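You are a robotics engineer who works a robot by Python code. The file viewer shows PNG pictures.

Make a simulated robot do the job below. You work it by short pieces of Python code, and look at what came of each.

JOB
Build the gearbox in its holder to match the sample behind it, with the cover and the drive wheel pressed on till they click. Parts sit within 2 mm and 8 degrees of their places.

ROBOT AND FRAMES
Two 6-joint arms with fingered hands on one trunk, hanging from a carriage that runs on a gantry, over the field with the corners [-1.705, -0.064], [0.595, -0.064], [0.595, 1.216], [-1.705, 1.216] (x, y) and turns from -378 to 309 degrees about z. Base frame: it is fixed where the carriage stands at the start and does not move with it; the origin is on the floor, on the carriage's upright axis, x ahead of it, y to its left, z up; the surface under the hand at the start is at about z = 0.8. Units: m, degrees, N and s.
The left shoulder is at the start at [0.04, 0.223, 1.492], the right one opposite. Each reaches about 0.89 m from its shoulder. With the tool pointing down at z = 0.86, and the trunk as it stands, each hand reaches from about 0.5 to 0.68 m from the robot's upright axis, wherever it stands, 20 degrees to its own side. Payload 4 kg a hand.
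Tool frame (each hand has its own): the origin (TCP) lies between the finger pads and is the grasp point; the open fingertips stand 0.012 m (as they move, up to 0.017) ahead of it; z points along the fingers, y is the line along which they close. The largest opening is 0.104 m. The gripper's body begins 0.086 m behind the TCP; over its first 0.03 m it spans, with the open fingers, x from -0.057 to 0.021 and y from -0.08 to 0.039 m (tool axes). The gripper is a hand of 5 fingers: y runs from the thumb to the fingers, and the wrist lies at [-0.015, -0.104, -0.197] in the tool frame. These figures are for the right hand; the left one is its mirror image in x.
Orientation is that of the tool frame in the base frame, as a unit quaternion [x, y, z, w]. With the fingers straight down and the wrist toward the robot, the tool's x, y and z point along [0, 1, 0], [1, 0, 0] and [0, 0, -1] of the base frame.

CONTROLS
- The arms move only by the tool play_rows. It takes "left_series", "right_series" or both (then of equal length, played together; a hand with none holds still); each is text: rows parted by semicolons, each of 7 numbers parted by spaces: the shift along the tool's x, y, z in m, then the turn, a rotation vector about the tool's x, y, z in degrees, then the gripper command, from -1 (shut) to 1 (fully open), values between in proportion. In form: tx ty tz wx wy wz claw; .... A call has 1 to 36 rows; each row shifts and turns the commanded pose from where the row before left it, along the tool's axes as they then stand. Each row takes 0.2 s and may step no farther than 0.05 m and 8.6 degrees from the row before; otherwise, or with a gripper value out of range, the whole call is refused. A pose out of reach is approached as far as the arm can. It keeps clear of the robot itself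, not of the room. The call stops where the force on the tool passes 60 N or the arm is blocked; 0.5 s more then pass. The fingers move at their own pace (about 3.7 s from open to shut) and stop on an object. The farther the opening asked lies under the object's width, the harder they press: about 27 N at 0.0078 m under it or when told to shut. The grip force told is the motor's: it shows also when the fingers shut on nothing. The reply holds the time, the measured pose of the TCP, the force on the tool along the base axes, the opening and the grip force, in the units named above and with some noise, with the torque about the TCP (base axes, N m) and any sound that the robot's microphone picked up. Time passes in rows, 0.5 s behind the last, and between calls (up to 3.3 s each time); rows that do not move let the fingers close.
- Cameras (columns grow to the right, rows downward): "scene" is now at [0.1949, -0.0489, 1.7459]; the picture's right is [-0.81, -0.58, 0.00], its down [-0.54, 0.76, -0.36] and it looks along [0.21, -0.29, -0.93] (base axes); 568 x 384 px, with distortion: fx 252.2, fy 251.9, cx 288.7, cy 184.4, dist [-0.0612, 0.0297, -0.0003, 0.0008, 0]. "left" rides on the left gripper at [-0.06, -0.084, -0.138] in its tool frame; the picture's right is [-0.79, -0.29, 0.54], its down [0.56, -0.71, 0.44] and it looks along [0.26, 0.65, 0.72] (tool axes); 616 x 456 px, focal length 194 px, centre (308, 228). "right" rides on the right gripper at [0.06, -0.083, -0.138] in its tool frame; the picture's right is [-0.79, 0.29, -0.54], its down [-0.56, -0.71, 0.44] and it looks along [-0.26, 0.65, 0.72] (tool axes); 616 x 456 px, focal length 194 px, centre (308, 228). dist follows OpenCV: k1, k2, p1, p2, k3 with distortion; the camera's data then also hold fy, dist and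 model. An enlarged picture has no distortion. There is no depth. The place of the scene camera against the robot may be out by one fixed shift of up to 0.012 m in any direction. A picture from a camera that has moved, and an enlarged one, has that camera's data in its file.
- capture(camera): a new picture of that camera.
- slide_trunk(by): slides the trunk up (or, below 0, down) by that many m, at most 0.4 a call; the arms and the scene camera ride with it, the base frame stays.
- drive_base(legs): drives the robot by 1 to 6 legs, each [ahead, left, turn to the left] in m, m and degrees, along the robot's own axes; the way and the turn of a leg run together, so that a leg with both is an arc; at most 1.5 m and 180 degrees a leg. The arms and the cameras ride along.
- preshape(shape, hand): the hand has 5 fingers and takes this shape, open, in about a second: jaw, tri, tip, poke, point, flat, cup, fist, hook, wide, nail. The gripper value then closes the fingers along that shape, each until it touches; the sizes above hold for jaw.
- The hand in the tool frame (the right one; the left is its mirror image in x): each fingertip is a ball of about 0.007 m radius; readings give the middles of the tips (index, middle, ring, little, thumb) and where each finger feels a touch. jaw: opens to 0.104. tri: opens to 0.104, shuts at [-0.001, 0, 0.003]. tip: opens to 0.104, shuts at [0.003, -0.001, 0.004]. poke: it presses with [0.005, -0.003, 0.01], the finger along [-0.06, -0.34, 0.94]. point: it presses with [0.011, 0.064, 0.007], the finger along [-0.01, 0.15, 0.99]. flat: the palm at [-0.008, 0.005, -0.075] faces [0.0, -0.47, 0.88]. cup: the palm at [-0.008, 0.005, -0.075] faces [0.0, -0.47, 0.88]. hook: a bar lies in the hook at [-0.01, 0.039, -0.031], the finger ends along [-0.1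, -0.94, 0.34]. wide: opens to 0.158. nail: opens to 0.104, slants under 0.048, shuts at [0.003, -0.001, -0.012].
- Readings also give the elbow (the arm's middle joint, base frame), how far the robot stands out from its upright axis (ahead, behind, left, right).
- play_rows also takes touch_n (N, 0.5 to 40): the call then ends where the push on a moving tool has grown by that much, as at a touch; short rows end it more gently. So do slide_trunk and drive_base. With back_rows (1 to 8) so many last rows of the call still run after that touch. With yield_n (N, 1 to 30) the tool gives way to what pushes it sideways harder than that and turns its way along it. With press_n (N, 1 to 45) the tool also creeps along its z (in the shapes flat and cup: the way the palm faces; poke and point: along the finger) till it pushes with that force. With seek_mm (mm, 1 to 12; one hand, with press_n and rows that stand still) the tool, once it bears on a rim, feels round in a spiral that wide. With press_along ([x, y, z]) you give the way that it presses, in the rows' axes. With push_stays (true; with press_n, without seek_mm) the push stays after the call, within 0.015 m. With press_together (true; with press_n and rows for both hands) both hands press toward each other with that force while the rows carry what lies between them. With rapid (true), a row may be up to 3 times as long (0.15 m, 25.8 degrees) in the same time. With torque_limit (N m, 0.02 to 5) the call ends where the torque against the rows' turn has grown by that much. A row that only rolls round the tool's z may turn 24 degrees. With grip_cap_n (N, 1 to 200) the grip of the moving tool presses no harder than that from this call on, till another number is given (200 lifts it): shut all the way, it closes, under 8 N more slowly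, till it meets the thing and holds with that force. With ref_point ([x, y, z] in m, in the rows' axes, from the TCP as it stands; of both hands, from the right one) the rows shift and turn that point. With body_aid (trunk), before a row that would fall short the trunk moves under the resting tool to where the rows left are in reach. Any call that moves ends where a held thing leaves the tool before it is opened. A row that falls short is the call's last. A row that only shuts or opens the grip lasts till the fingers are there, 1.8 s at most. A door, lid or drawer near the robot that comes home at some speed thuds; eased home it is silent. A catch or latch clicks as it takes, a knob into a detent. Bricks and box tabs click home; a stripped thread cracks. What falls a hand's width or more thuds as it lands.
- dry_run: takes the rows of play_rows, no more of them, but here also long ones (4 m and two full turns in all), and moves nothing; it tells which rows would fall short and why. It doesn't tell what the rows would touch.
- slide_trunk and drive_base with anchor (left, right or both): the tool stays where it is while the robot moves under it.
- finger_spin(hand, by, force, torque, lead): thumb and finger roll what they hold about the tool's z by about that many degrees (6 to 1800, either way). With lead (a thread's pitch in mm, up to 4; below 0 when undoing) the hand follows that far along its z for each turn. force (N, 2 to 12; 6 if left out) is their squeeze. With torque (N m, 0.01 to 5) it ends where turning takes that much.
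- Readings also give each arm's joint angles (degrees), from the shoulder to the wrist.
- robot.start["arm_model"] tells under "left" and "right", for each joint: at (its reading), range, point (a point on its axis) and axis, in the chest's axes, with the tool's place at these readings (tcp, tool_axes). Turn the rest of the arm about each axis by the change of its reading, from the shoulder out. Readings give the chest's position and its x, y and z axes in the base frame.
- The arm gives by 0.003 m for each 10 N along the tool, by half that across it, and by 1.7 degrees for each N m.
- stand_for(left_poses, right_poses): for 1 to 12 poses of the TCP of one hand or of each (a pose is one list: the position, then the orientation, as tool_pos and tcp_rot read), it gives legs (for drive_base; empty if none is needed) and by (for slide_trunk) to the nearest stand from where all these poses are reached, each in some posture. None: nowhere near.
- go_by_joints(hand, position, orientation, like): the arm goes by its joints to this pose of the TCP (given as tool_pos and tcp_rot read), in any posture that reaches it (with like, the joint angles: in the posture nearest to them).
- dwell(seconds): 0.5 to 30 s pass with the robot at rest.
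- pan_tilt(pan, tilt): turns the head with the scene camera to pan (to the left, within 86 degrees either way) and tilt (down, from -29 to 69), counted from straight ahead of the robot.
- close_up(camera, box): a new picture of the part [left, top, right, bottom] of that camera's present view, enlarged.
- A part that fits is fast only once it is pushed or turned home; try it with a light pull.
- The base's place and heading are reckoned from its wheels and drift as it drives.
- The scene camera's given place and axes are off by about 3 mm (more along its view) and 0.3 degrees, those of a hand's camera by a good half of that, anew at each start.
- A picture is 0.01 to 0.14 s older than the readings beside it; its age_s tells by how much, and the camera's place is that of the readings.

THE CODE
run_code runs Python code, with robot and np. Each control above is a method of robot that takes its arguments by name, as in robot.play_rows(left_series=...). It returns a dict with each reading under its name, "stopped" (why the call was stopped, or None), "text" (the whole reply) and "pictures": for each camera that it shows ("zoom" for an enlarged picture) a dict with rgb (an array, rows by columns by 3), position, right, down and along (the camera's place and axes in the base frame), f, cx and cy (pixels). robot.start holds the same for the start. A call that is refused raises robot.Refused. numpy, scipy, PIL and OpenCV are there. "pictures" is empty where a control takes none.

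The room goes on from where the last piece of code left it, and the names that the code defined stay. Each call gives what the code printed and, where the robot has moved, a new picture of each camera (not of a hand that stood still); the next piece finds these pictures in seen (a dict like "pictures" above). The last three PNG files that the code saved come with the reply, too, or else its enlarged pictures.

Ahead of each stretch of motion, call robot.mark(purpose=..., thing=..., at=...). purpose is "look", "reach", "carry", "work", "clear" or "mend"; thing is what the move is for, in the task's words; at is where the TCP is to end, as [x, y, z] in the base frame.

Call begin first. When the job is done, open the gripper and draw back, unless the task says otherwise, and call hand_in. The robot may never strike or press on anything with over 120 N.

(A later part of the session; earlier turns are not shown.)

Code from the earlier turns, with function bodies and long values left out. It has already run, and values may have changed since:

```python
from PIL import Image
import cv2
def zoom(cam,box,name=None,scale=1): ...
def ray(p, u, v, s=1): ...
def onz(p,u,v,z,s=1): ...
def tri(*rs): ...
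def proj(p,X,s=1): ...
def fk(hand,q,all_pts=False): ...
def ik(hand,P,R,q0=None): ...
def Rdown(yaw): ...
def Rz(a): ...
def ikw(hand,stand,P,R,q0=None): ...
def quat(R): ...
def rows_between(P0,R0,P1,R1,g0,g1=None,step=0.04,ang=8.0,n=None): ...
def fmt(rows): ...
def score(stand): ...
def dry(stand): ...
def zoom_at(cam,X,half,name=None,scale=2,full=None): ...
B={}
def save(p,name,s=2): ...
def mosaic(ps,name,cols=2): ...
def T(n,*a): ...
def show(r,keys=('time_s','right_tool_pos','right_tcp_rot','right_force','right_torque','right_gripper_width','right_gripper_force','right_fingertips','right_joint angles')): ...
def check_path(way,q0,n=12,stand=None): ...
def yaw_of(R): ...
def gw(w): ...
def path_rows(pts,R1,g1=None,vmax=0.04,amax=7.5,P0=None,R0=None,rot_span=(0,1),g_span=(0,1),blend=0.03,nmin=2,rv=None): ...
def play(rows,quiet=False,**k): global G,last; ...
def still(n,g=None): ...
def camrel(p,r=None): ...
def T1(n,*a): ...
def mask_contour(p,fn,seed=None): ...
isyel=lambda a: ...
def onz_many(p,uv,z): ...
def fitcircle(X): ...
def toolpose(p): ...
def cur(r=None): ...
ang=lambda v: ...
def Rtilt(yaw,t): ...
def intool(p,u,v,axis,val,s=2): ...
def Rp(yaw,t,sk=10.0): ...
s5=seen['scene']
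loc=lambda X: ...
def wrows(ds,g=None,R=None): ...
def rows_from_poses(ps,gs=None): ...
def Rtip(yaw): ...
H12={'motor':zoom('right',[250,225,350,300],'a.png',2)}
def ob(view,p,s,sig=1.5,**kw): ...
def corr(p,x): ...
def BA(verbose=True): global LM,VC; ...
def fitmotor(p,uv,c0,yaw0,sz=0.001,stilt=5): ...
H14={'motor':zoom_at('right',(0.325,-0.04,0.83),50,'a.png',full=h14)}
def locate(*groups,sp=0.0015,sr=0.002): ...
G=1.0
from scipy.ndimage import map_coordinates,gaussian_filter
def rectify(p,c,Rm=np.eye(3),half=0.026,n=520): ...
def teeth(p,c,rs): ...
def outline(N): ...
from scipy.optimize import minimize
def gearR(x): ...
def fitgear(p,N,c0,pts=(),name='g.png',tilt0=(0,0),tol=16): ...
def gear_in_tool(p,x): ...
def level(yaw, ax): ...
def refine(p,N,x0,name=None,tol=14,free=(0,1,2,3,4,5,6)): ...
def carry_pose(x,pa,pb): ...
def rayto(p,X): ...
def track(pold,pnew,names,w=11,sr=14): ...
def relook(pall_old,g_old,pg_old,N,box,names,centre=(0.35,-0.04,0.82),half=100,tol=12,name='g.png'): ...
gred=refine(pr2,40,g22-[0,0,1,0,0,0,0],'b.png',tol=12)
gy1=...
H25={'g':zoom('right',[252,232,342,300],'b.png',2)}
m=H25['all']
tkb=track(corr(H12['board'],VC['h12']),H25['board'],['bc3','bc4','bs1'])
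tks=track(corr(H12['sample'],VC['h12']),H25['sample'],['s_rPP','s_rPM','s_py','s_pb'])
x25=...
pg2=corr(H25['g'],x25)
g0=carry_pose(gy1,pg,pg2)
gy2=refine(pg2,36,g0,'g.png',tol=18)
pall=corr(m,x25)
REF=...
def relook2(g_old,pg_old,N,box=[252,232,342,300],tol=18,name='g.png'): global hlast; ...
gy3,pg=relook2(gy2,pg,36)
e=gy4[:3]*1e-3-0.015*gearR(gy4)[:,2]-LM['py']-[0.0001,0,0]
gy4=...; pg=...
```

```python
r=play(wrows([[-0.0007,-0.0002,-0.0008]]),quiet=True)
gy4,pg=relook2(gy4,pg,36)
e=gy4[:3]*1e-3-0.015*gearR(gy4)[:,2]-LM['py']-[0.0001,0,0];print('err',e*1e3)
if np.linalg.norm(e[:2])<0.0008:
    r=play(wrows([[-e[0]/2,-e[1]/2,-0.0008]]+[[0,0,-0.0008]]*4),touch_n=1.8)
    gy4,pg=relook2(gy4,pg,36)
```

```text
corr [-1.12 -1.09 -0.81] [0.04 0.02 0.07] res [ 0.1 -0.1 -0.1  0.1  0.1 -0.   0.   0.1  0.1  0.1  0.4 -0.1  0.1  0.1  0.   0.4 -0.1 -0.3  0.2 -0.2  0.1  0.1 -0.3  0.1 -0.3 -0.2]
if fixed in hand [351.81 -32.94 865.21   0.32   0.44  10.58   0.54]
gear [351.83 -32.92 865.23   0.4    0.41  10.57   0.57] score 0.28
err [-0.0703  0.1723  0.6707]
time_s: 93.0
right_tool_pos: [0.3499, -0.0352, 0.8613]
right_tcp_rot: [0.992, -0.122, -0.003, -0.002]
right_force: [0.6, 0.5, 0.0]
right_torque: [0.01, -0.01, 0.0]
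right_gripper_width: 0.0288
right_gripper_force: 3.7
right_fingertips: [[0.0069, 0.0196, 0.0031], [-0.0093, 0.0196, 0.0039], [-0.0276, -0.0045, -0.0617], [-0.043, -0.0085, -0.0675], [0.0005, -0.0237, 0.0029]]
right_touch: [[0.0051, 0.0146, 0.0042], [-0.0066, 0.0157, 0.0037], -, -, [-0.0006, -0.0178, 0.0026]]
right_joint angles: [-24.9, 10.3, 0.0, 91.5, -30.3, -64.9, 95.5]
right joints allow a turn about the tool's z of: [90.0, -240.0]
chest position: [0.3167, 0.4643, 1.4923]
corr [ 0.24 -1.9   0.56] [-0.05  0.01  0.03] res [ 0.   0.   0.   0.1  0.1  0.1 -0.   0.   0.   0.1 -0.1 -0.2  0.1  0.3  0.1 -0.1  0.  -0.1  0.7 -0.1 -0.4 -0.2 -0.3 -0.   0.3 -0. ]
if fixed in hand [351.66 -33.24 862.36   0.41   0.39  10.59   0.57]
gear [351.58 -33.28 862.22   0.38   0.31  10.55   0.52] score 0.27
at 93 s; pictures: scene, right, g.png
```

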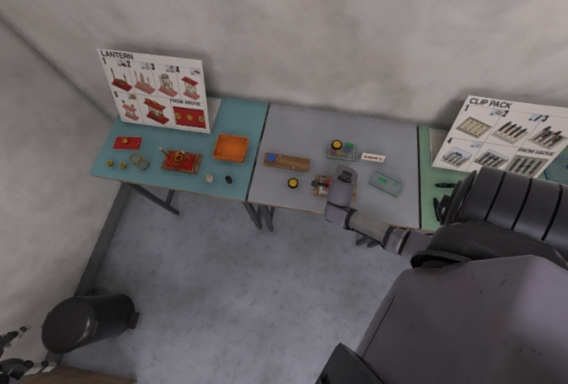

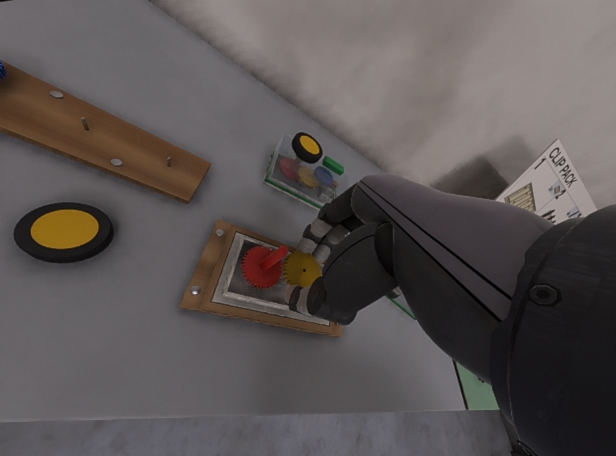

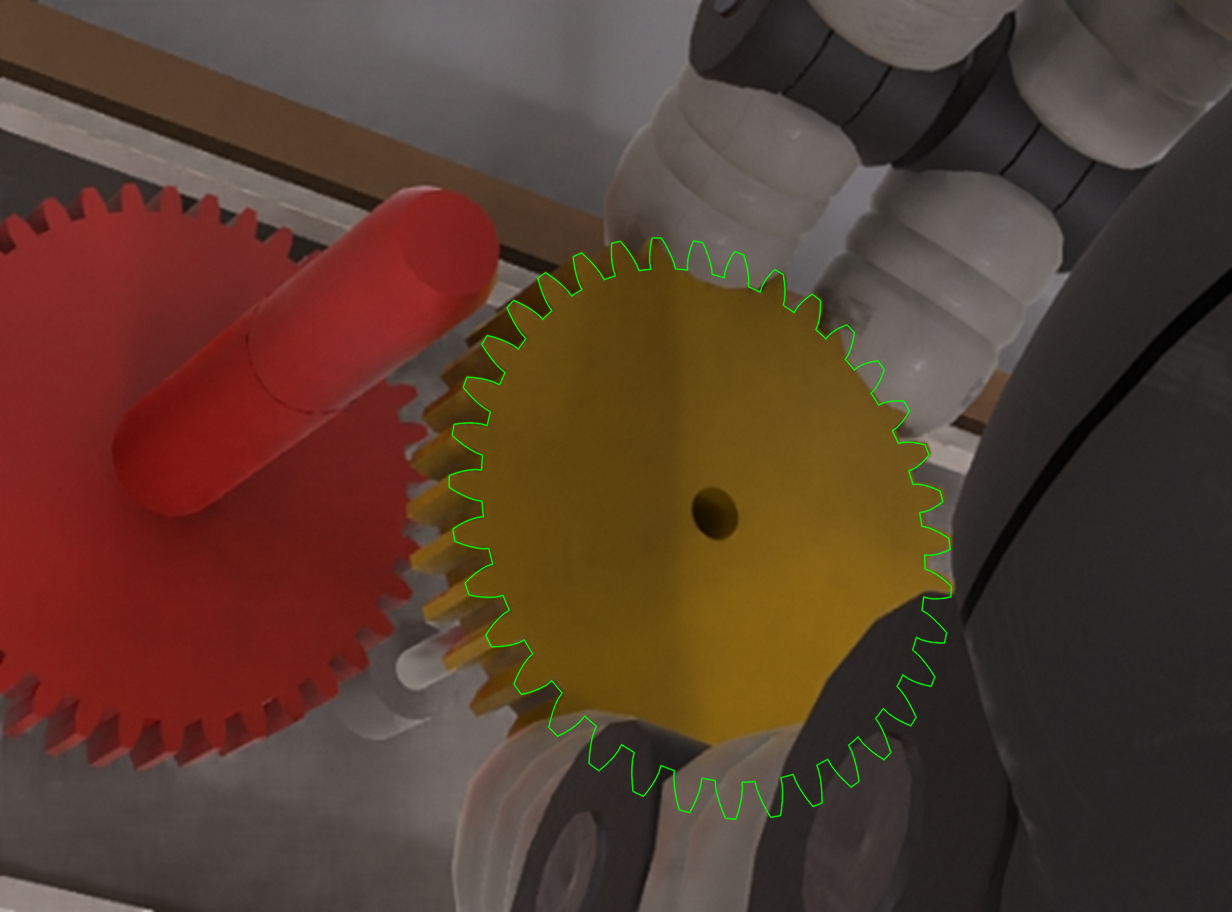

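```python
r=play(wrows([[0,0.0002,-0.0015],[0,0,-0.0025]]+[[0,0,-0.0035]]*4+[[0,0,-0.002]]+[[0,0,-0.0013]]*5),touch_n=2.5)
gy5,pg=relook2(gy4,pg,36)
```

```text
time_s: 95.7
right_tool_pos: [0.3501, -0.0341, 0.8343]
right_tcp_rot: [0.993, -0.121, -0.003, -0.002]
right_force: [-0.1, 0.8, 0.4]
right_torque: [0.02, 0.0, -0.01]
right_gripper_width: 0.0283
right_gripper_force: 3.9
right_fingertips: [[0.0069, 0.0196, 0.0031], [-0.0093, 0.0196, 0.0039], [-0.0276, -0.0045, -0.0617], [-0.043, -0.0085, -0.0675], [0.0005, -0.0237, 0.0029]]
right_touch: [[0.005, 0.0154, 0.0036], [-0.0062, 0.0156, 0.0044], -, -, [-0.0009, -0.0191, 0.003]]
right_joint angles: [-22.9, 9.4, 0.0, 84.6, -32.4, -60.5, 98.1]
right joints allow a turn about the tool's z of: [100.0, -240.0]
chest position: [0.3167, 0.4643, 1.4923]
corr [ 0.42 -1.55  0.57] [-0.01  0.01  0.07] res [ 0.1  0.3  0.1  0.  -0.1  0.2 -0.1  0.   0.3 -0.9  0.1  0.1  0.1  0.4  0.1  0.1  0.  -0.  -0.4  0.1 -0.4 -0.2  0.4  0.1]
if fixed in hand [351.61 -32.65 835.49   0.49   0.38  10.55   0.52]
gear [351.43 -32.9  835.37   0.54  -1.8   10.85   0.52] score 0.26
at 96 s; pictures: scene, right, g.png
```

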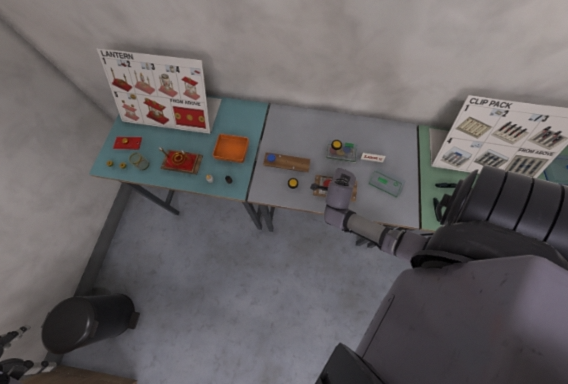

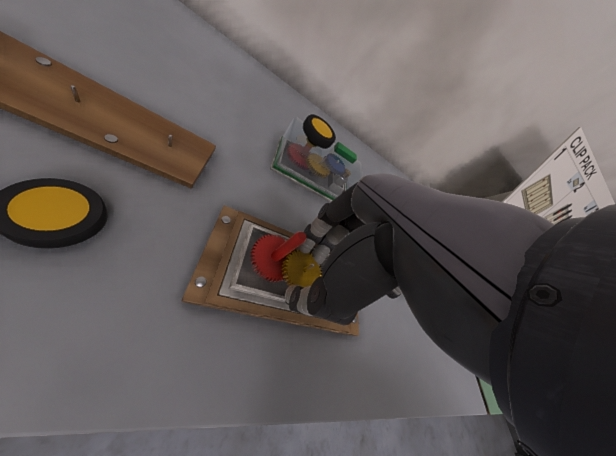

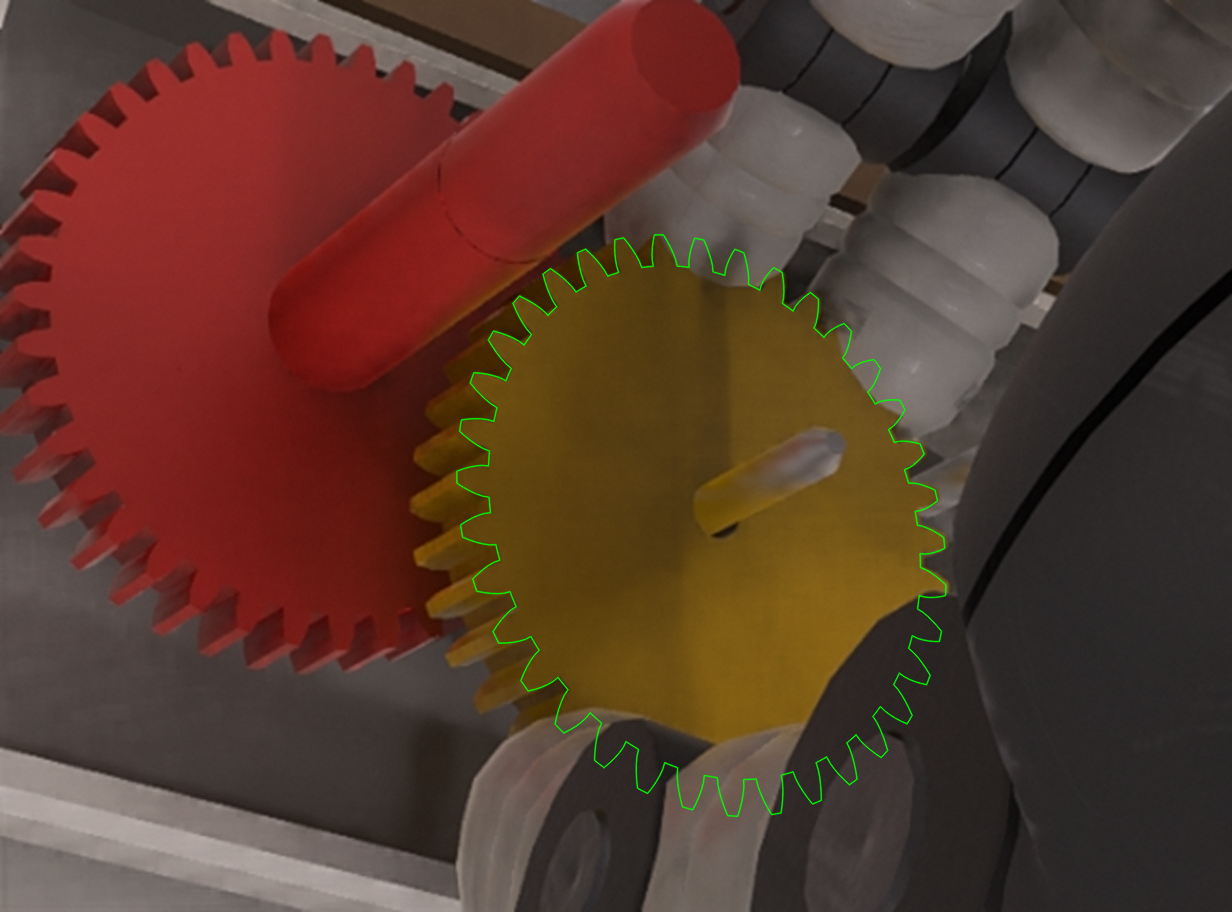

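```python
P,R=cur()
robot.mark(purpose='clear',thing='yellow gear',at=[P[0],P[1],0.886])
r=play(still(2,gw(0.046))+wrows([[0,0,0.005],[0,0,0.012],[0,0,0.018],[0,0,0.016]],gw(0.046)),quiet=True)
h=robot.capture(camera='right')['pictures']['right'];gs=[]
for po,names,c,half in REF:
    pn=zoom_at('right',c,half,full=h);gs.append((pn,track(po,pn,names)))
x26=locate(*gs);h26=h
pq=corr(zoom_at('right',(0.34,-0.036,0.835),48,full=h),x26)
gyel=refine(pq,36,np.array([351.7,-33,834.5,0,0,10.8,0.5]),'g.png',tol=18)
```

```text
corr [-0.06 -2.42 -0.64] [ 0.02 -0.01  0.05] res [ 0.1 -0.1  0.1 -0.1  0.1 -0.   0.  -0.   0.   0.1  0.3 -0.1  0.1 -0.1  0.2 -0.1 -0.1 -0.4 -0.3  0.1 -0.3  0.4  0.1 -0.2]
gear [352.07 -32.91 834.63   0.06  -0.35   9.56   1.43] score 0.61
at 98 s; pictures: scene, right, g.png
```

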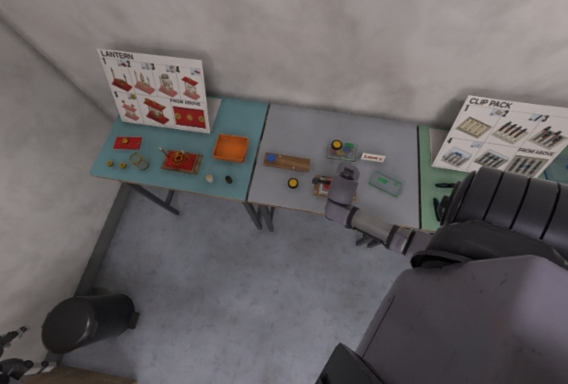

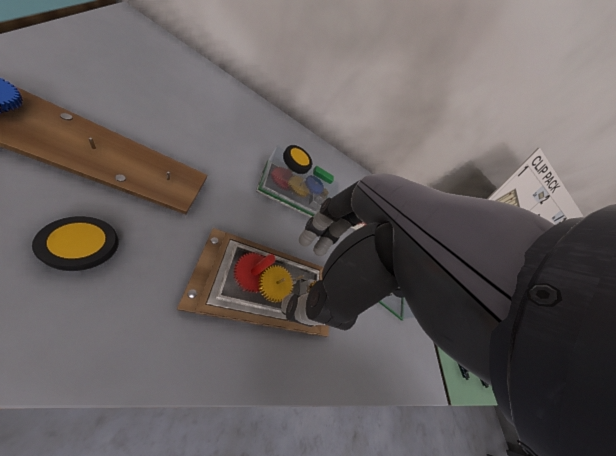

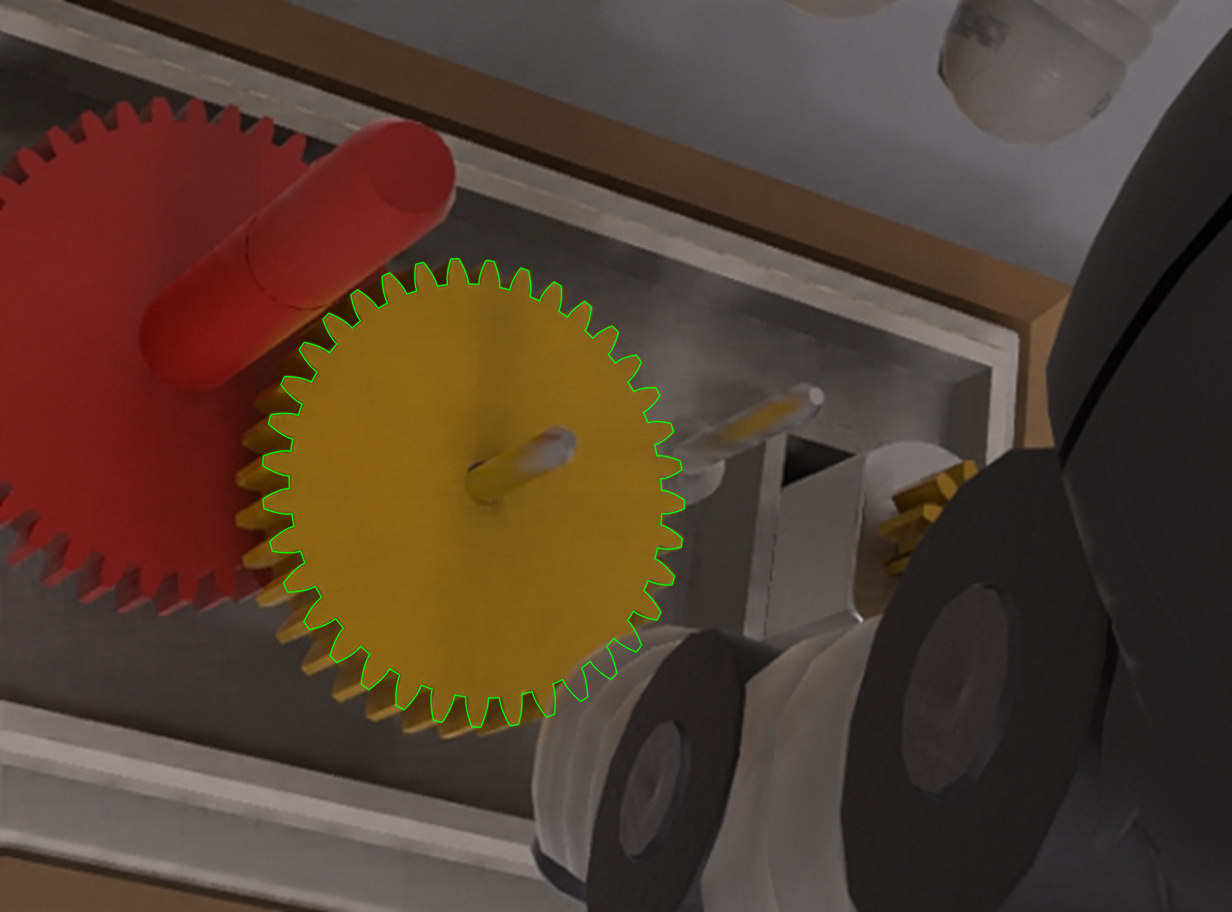

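```python
m=H14['motor'];c=corr(m,np.r_[-0.00078,-0.00173,-0.00029,np.radians([0.06,-0.13,-0.07])])
tp=np.array([onz(c,u,v,0.8458,2) for u,v in[(857,410),(895,421),(929,460),(937,505),(920,545),(882,561)]]);cm=np.array([0.3099,-0.0372,0])
am=np.array([ang(t-cm) for t in tp]);print(am,am%36);phm=np.degrees(np.angle(np.exp(1j*np.radians(am*10)).mean()))/10
def mesh_err(cA,NA,phA,cB,NB,phB):
    a=ang(cB-cA);u=((phA-a)*NA/360+(phB-a-180)*NB/360)%1-0.5
    return u*np.pi  # mm along the pitch line
print('red-yellow',mesh_err(LM['pr'],40,4.5,LM['py'],12,9.56))
cand=sorted((max(abs(mesh_err(LM['py'],36,9.56,LM['pb'],12,d)),abs(mesh_err(cm,10,phm,LM['pb'],32,d))),d) for d in np.arange(-70,30,0.5))
print([(round(float(a),2),float(b)) for a,b in cand[:14]])
```

```text
[ -73.3363 -106.2287 -146.2655  178.1587  141.4536  104.9358] [34.6637  1.7713 33.7345 34.1587 33.4536 32.9358]
red-yellow -0.07582710140556942
[(0.15, -37.0), (0.17, -4.0), (0.2, -37.5), (0.2, -4.5), (0.22, -3.5), (0.25, -38.0), (0.27, -3.0), (0.29, -36.5), (0.3, -38.5), (0.34, -5.0), (0.36, -2.5), (0.41, -39.0), (0.43, -36.0), (0.43, 28.5)]
at 98 s; pictures: none, as the robot has not moved
```

```python
TG=np.array([-0.0007,-0.0008,0.003])
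R1=Rdown(-73);tg=LM['blue']+[0,0,0.02]-R1@TG
P,R=toolpose(corr(h26,x26))
rows=path_rows([(0.40,-0.05,0.893),(tg[0],tg[1],0.875),tg],R1,gw(0.044),P0=P,R0=R,vmax=0.04,rot_span=(0,0.85))
print(robot.dry_run(right_series=fmt(rows+[[0,0,0.025,0,0,0,G]]))['text'])
robot.mark(purpose='reach',thing='blue gear',at=list(tg))
r=play(rows)
h27=robot.capture(camera='right')['pictures']['right'];print(toolpose(h27)[0],tg)
H27={'all':zoom_at('right',(0.59,-0.115,0.815),85,'a.png',full=h27)}
```

```text
every row is in reach
right fingertips at the last pose, as now bent (base frame): [[0.637, -0.145, 0.822], [0.619, -0.15, 0.822], [0.593, -0.119, 0.881], [0.577, -0.121, 0.888], [0.611, -0.089, 0.823]]
time_s: 101.0
right_tool_pos: [0.621, -0.1187, 0.8509]
right_tcp_rot: [0.989, 0.145, 0.0, 0.0]
right_force: [0.5, -1.0, 0.0]
right_torque: [0.02, 0.02, 0.02]
right_gripper_width: 0.0448
right_gripper_force: 0.0
right_fingertips: [[0.008, 0.0302, 0.0038], [-0.0102, 0.0285, 0.0044], [-0.0252, -0.0069, -0.0553], [-0.042, -0.0094, -0.0627], [-0.0003, -0.0309, 0.0024]]
right_joint angles: [16.5, 5.2, 0.0, 48.4, -31.9, -42.9, 66.6]
right joints allow a turn about the tool's z of: [40.0, -90.0]
chest position: [0.3166, 0.4643, 1.4923]
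[ 0.6214 -0.1162  0.8518] [ 0.6207 -0.118   0.8504]
at 101 s; pictures: scene, right, a.png
```

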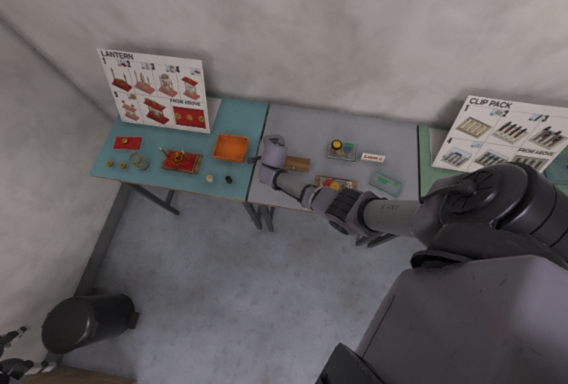

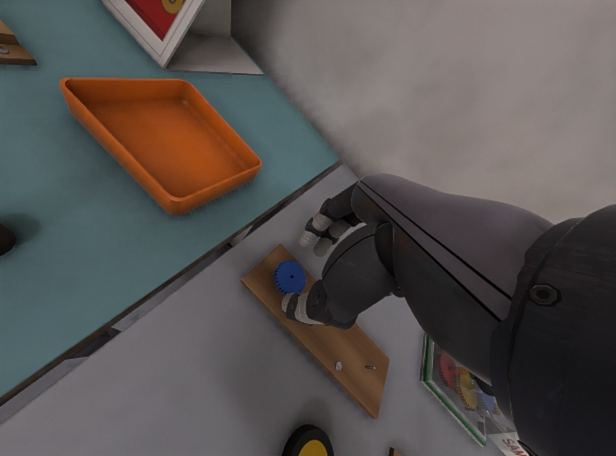

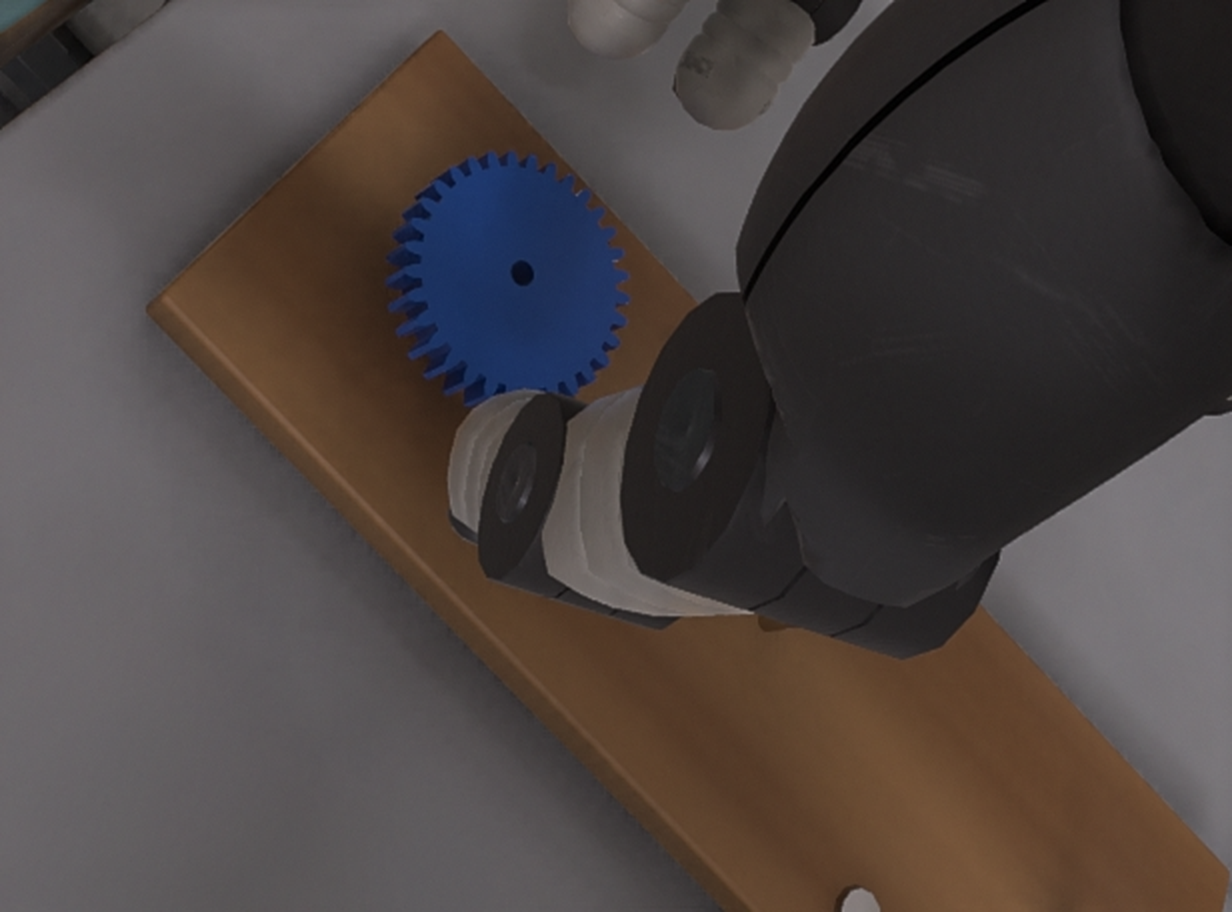

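```python
m=H27['all'];H27['end']=zoom_at('right',(0.485,-0.115,0.81),55,full=h27)
tk=track(corr(H25['board'],x25),H27['end'],['bc3','bc4','bs1']);print(list(tk))
x27=locate((m,dict(blue=(522,273),bc1=(158,303),bc2=(441,31))),(H27['end'],tk))
pg=corr(zoom('right',[252,232,342,300]),x27)
gb=refine(pg,32,np.r_[LM['blue']*1e3,0,0,0,1],tol=16)
REF_H=REF
REF=[(corr(m,x27),['bc1','bc2'],(0.62,-0.115,0.815),70),(corr(H27['end'],x27),['bc3','bc4','bs1'],(0.485,-0.115,0.81),55)]
P,R=toolpose(pg);tg=np.array([*LM['blue'][:2],0.8242])-R1@TG;print(P,tg)
robot.mark(purpose='reach',thing='blue gear',at=list(tg))
r=play(path_rows([(tg[0],tg[1],0.842),tg],R1,gw(0.04),P0=P,R0=R,vmax=0.009,rot_span=(0,0.6)),quiet=True)
gb0,pg=relook2(gb,pg,32,tol=16,name=None)
gb0=refine(pg,32,gb,'g.png',tol=16)
P,R=toolpose(pg);print(yaw_of(R),R[:,2],'gear mid in tool',R.T@(LM['blue']-[0,0,0.003]-P))
```

```text
['bc3']
corr [-0.   -0.43  0.52] [-0.03  0.04 -0.  ] res [-0.6  0.7  0.9 -1.2 -0.2 -0.2  0.5 -0.1]
gear [ 619.73 -117.49  827.59    0.46   -0.09    0.06    1.04] score 0.58
[ 0.6213 -0.1167  0.8524] [ 0.6207 -0.118   0.8272]
corr [ 0.29 -1.84  0.71] [-0.02 -0.03 -0.05] res [ 0.2 -0.3  0.  -0.1 -0.4  0.5  0.3 -0.2]
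if fixed in hand [ 618.75 -120.93  802.45   -0.15   -0.03    0.58    1.04]
gear [ 619.58 -124.16  796.65   -3.02   20.48   -7.76   -2.3 ] score 0.01
gear [ 619.77 -117.6   827.31    0.41    0.24   -0.22    0.64] score 0.19
-72.89112613137027 [ 0.0004 -0.0076 -1.    ] gear mid in tool [ 0.0002 -0.0025  0.0028]
at 102 s; pictures: scene, right, g.png
```

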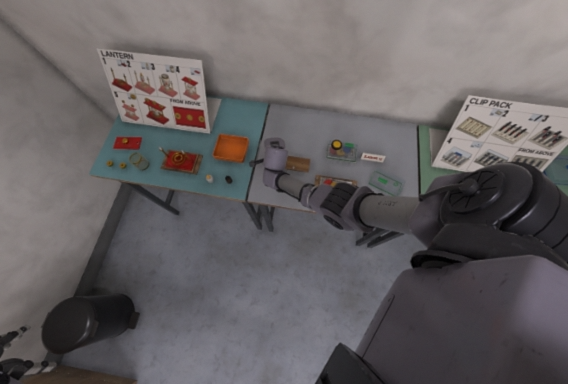

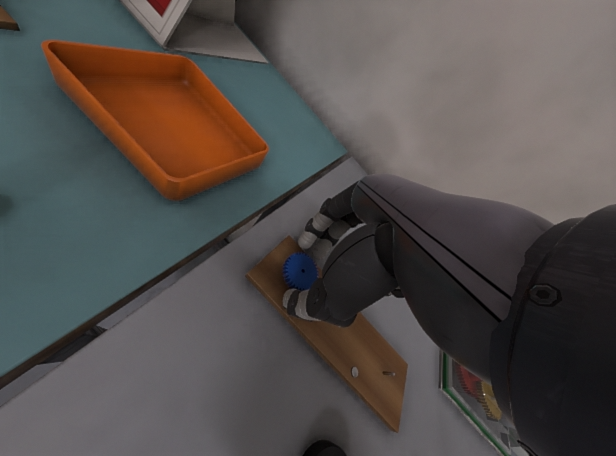

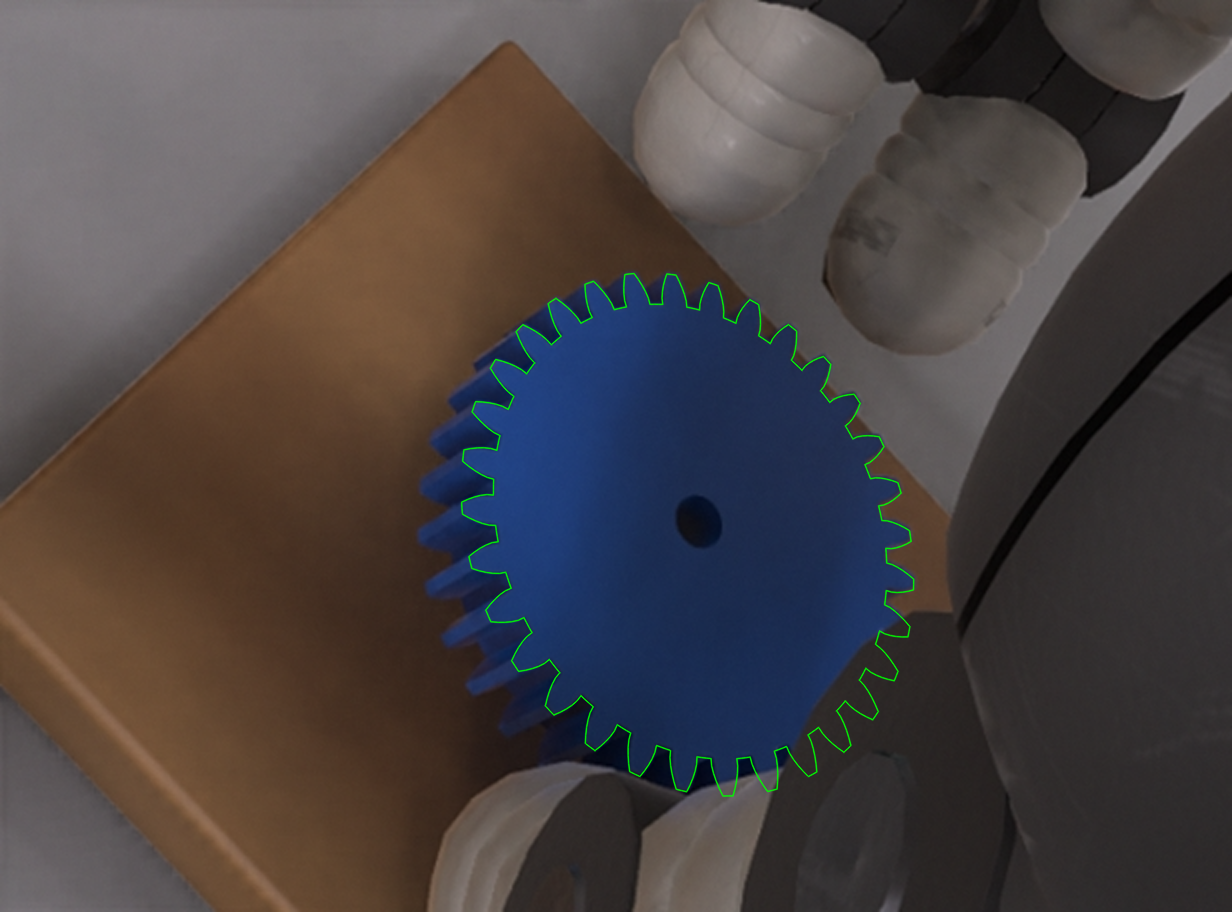

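```python
def refine(p,N,x0,name=None,tol=14,free=(0,1,2,3,4,5,6)):
    Q,nr=outline(N);a=p['rgb'].astype(float);rin=(N/2-2.4)*1e-3;c0=x0[:3]*1e-3
    th=np.linspace(-np.pi,np.pi,181);uv=proj(p,np.c_[rin*np.cos(th),rin*np.sin(th),0*th]+c0);ab=gaussian_filter(a,(1.5,1.5,0))
    col=np.array([map_coordinates(ab[...,k],[uv[:,1],uv[:,0]],order=1) for k in range(3)]).T;sat=(col.max(1)-col.min(1))/(col.max(1)+1)
    ok=sat>0.72*np.percentile(sat,85)
    H,W=a.shape[:2];U,V=np.meshgrid(np.arange(W),np.arange(H));X=onz_many(p,np.c_[U.ravel(),V.ravel()].astype(float),c0[2])-c0;t=np.arctan2(X[:,1],X[:,0])
    ref=np.array([np.interp(t,th[ok],col[ok,k],period=2*np.pi) for k in range(3)]).T.reshape(H,W,3)
    Lk=1/(1+np.exp(np.clip((np.linalg.norm(a-ref,axis=2)-tol)/3,-30,30)))
    ppm=p['f']/np.linalg.norm(c0-p['position'])*1e-3;free=list(free);x=np.array(x0,float)
    def cost(y,I,d):
        x[free]=y;Rm=gearR(x);c=x[:3]*1e-3;Qe=Q-nr*x[6]*1e-4
        ui=proj(p,(Qe-nr*d)@Rm.T+c);uo=proj(p,(Qe+nr*d)@Rm.T+c)
        return -(map_coordinates(I,[ui[:,1],ui[:,0]],order=1)-map_coordinates(I,[uo[:,1],uo[:,0]],order=1)).sum()
    y=x[free].copy();k=len(free)
    for sg,d in((0.3,0.00035),(0.15,0.0002),(0.15,0.0002)):
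        s=minimize(cost,y,args=(gaussian_filter(Lk,sg*ppm),d),method='Nelder-Mead',options=dict(initial_simplex=y+np.r_[np.zeros((1,k)),np.eye(k)*0.25],xatol=2e-3,fatol=1e-3,maxiter=2500));y=s.x
    x[free]=y
    if name:
        im=cv2.resize(p['rgb'],None,fx=2,fy=2,interpolation=cv2.INTER_CUBIC)
        cv2.polylines(im,[(proj(p,Q@gearR(x).T+x[:3]*1e-3,2)*16).round().astype(np.int32)],True,(0,255,0),1,cv2.LINE_AA,4);Image.fromarray(im).save(name)
    print('gear',x.round(2),'score',round(-s.fun/len(Q),2));return x
gb0=refine(pg,32,gb0,tol=16)
robot.mark(purpose='carry',thing='blue gear',at=list(P+[0,0,0.006]))
r=play([[0.0006,-0.0013,0,0,0,0,gw(0.036)]]+still(4,-1)+wrows([[0,0,0.001],[0,0,0.002],[0,0,0.003]],-1),grip_cap_n=4)
gb1,pg=relook2(gb0+np.r_[R@[-0.7,1.5,0],0,0,0,0],pg,32,tol=16)
print(gear_in_tool(pg,gb1))
```

```text
gear [ 619.77 -117.72  827.22    0.18    0.02    0.07    0.85] score 0.56
time_s: 105.1
right_tool_pos: [0.621, -0.1185, 0.8328]
right_tcp_rot: [0.989, 0.15, 0.001, 0.004]
right_force: [-0.1, -0.1, -0.4]
right_torque: [-0.01, -0.04, 0.0]
right_gripper_width: 0.0268
right_gripper_force: 3.6
right_fingertips: [[0.007, 0.0202, 0.0041], [-0.01, 0.019, 0.0033], [-0.0267, -0.0062, -0.0616], [-0.0427, -0.0087, -0.0664], [0.0004, -0.0225, 0.0035]]
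right_touch: [[0.006, 0.0139, 0.0044], [-0.0076, 0.0125, 0.0033], -, -, [0.0009, -0.0167, 0.0025]]
right_joint angles: [18.5, 5.3, 0.0, 40.5, -36.4, -37.5, 71.6]
right joints allow a turn about the tool's z of: [30.0, -80.0]
chest position: [0.3166, 0.4643, 1.4923]
corr [-0.31 -1.2  -0.14] [ 0.   -0.03 -0.06] res [ 0.4 -0.6 -0.2  0.2 -0.5  0.3  0.2  0.1]
if fixed in hand [ 620.05 -117.22  833.11    0.19   -0.09    0.1     0.85]
gear [ 620.48 -117.69  833.56   -0.97    2.44   -1.91    0.65] score 0.37
(array([-0.32, -0.14, -0.45]), array([ 0.046,  0.004, -0.999]))
at 105 s; pictures: scene, right, g.png
```

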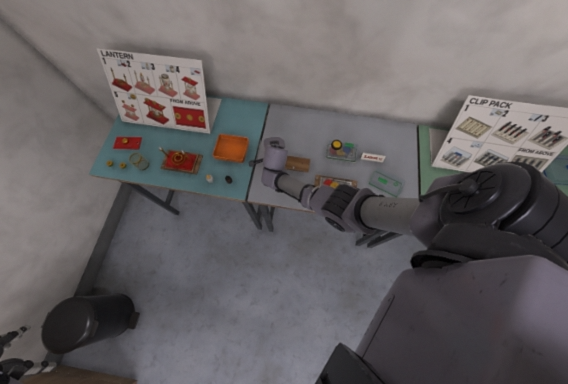

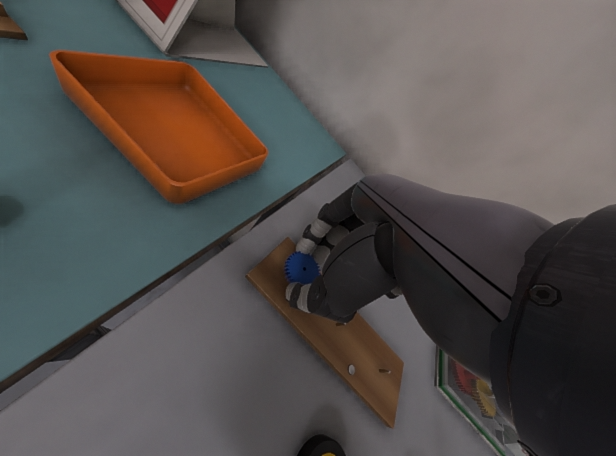

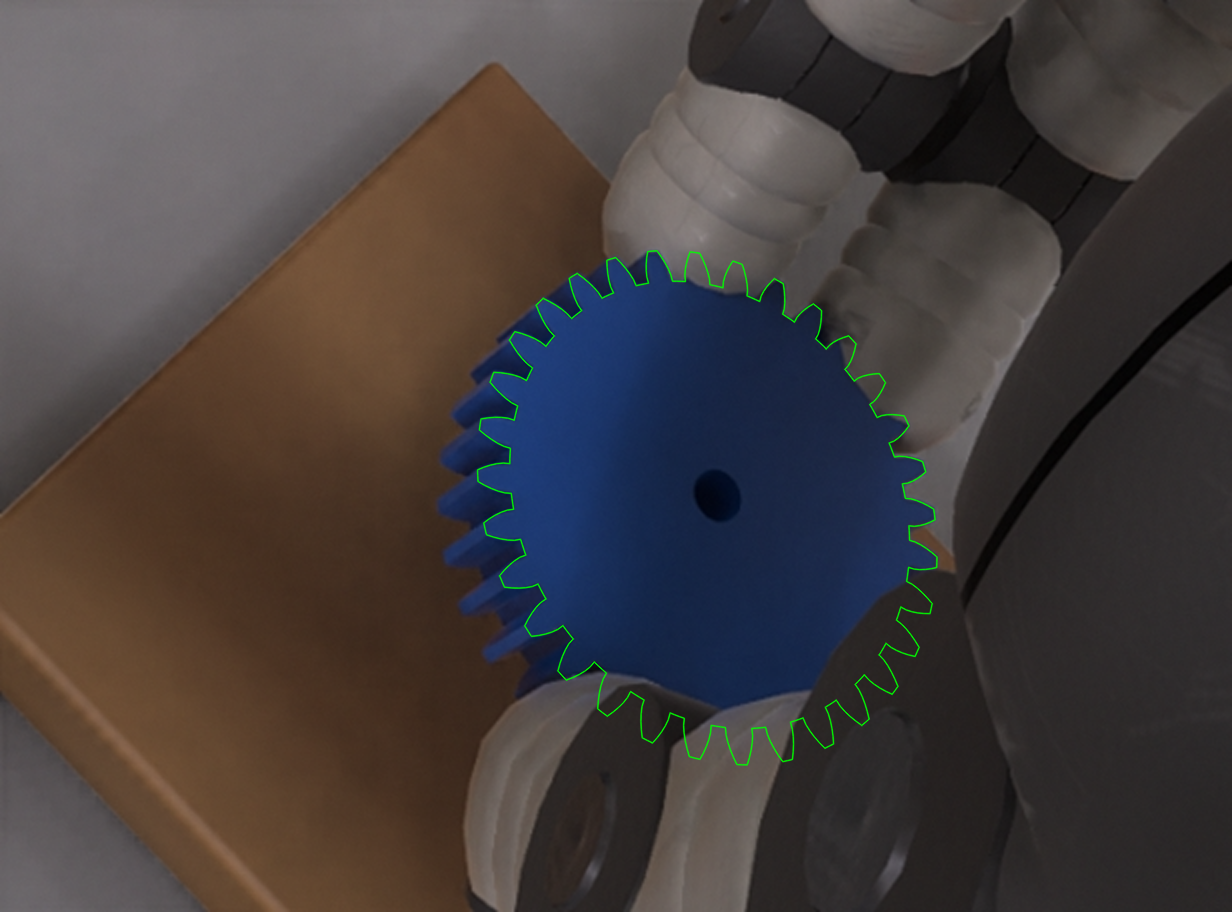

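```python
P,R=toolpose(pg);R1=level(-75,[0.046,0.004,-0.999])
tg=LM['pb']+[0,0,0.0045+0.0175]-R1@np.array([-0.0003,-0.0001,-0.0004])
robot.mark(purpose='carry',thing='blue gear',at=list(tg))
rows=wrows([[0,0,0.003],[0,0,0.005],[0,0,0.007]])+path_rows([(P[0],P[1],0.875),(0.42,-0.066,0.899),(tg[0],tg[1],0.899),tg],R1,P0=P+[0,0,0.015],R0=R,vmax=0.022,blend=0.02,rot_span=(0.15,0.8))
r=play(rows)
h28=robot.capture(camera='right')['pictures']['right'];print(toolpose(h28)[0],tg)
H28={'g':zoom('right',[252,232,342,300],'b.png',2)}
H28['all']=zoom_at('right',(0.35,-0.04,0.82),100,'a.png',full=h28)
B['hand28']=zoom_at('scene',(0.345,-0.04,0.835),18,'c.png',full=s5)
```

```text
time_s: 110.4
right_tool_pos: [0.3282, -0.0462, 0.8709]
right_tcp_rot: [0.991, 0.133, 0.023, -0.004]
right_force: [0.2, -0.1, 0.4]
right_torque: [0.01, 0.03, -0.02]
right_gripper_width: 0.0261
right_gripper_force: 3.8
right_fingertips: [[0.007, 0.0202, 0.0041], [-0.0101, 0.0192, 0.0034], [-0.0267, -0.0062, -0.0616], [-0.0427, -0.0087, -0.0664], [0.0003, -0.021, 0.002]]
right_touch: [[0.0053, 0.0144, 0.0043], [-0.0082, 0.0127, 0.0033], -, -, [0.0028, -0.0149, 0.0025]]
right_joint angles: [-36.4, 20.9, 0.0, 95.1, -24.2, -40.2, 81.8]
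right joints allow a turn about the tool's z of: [120.0, -40.0]
chest position: [0.3167, 0.4642, 1.4923]
[ 0.3294 -0.0434  0.8711] [ 0.3302 -0.043   0.8707]
at 110 s; pictures: scene, right, b.png, a.png, c.png
```

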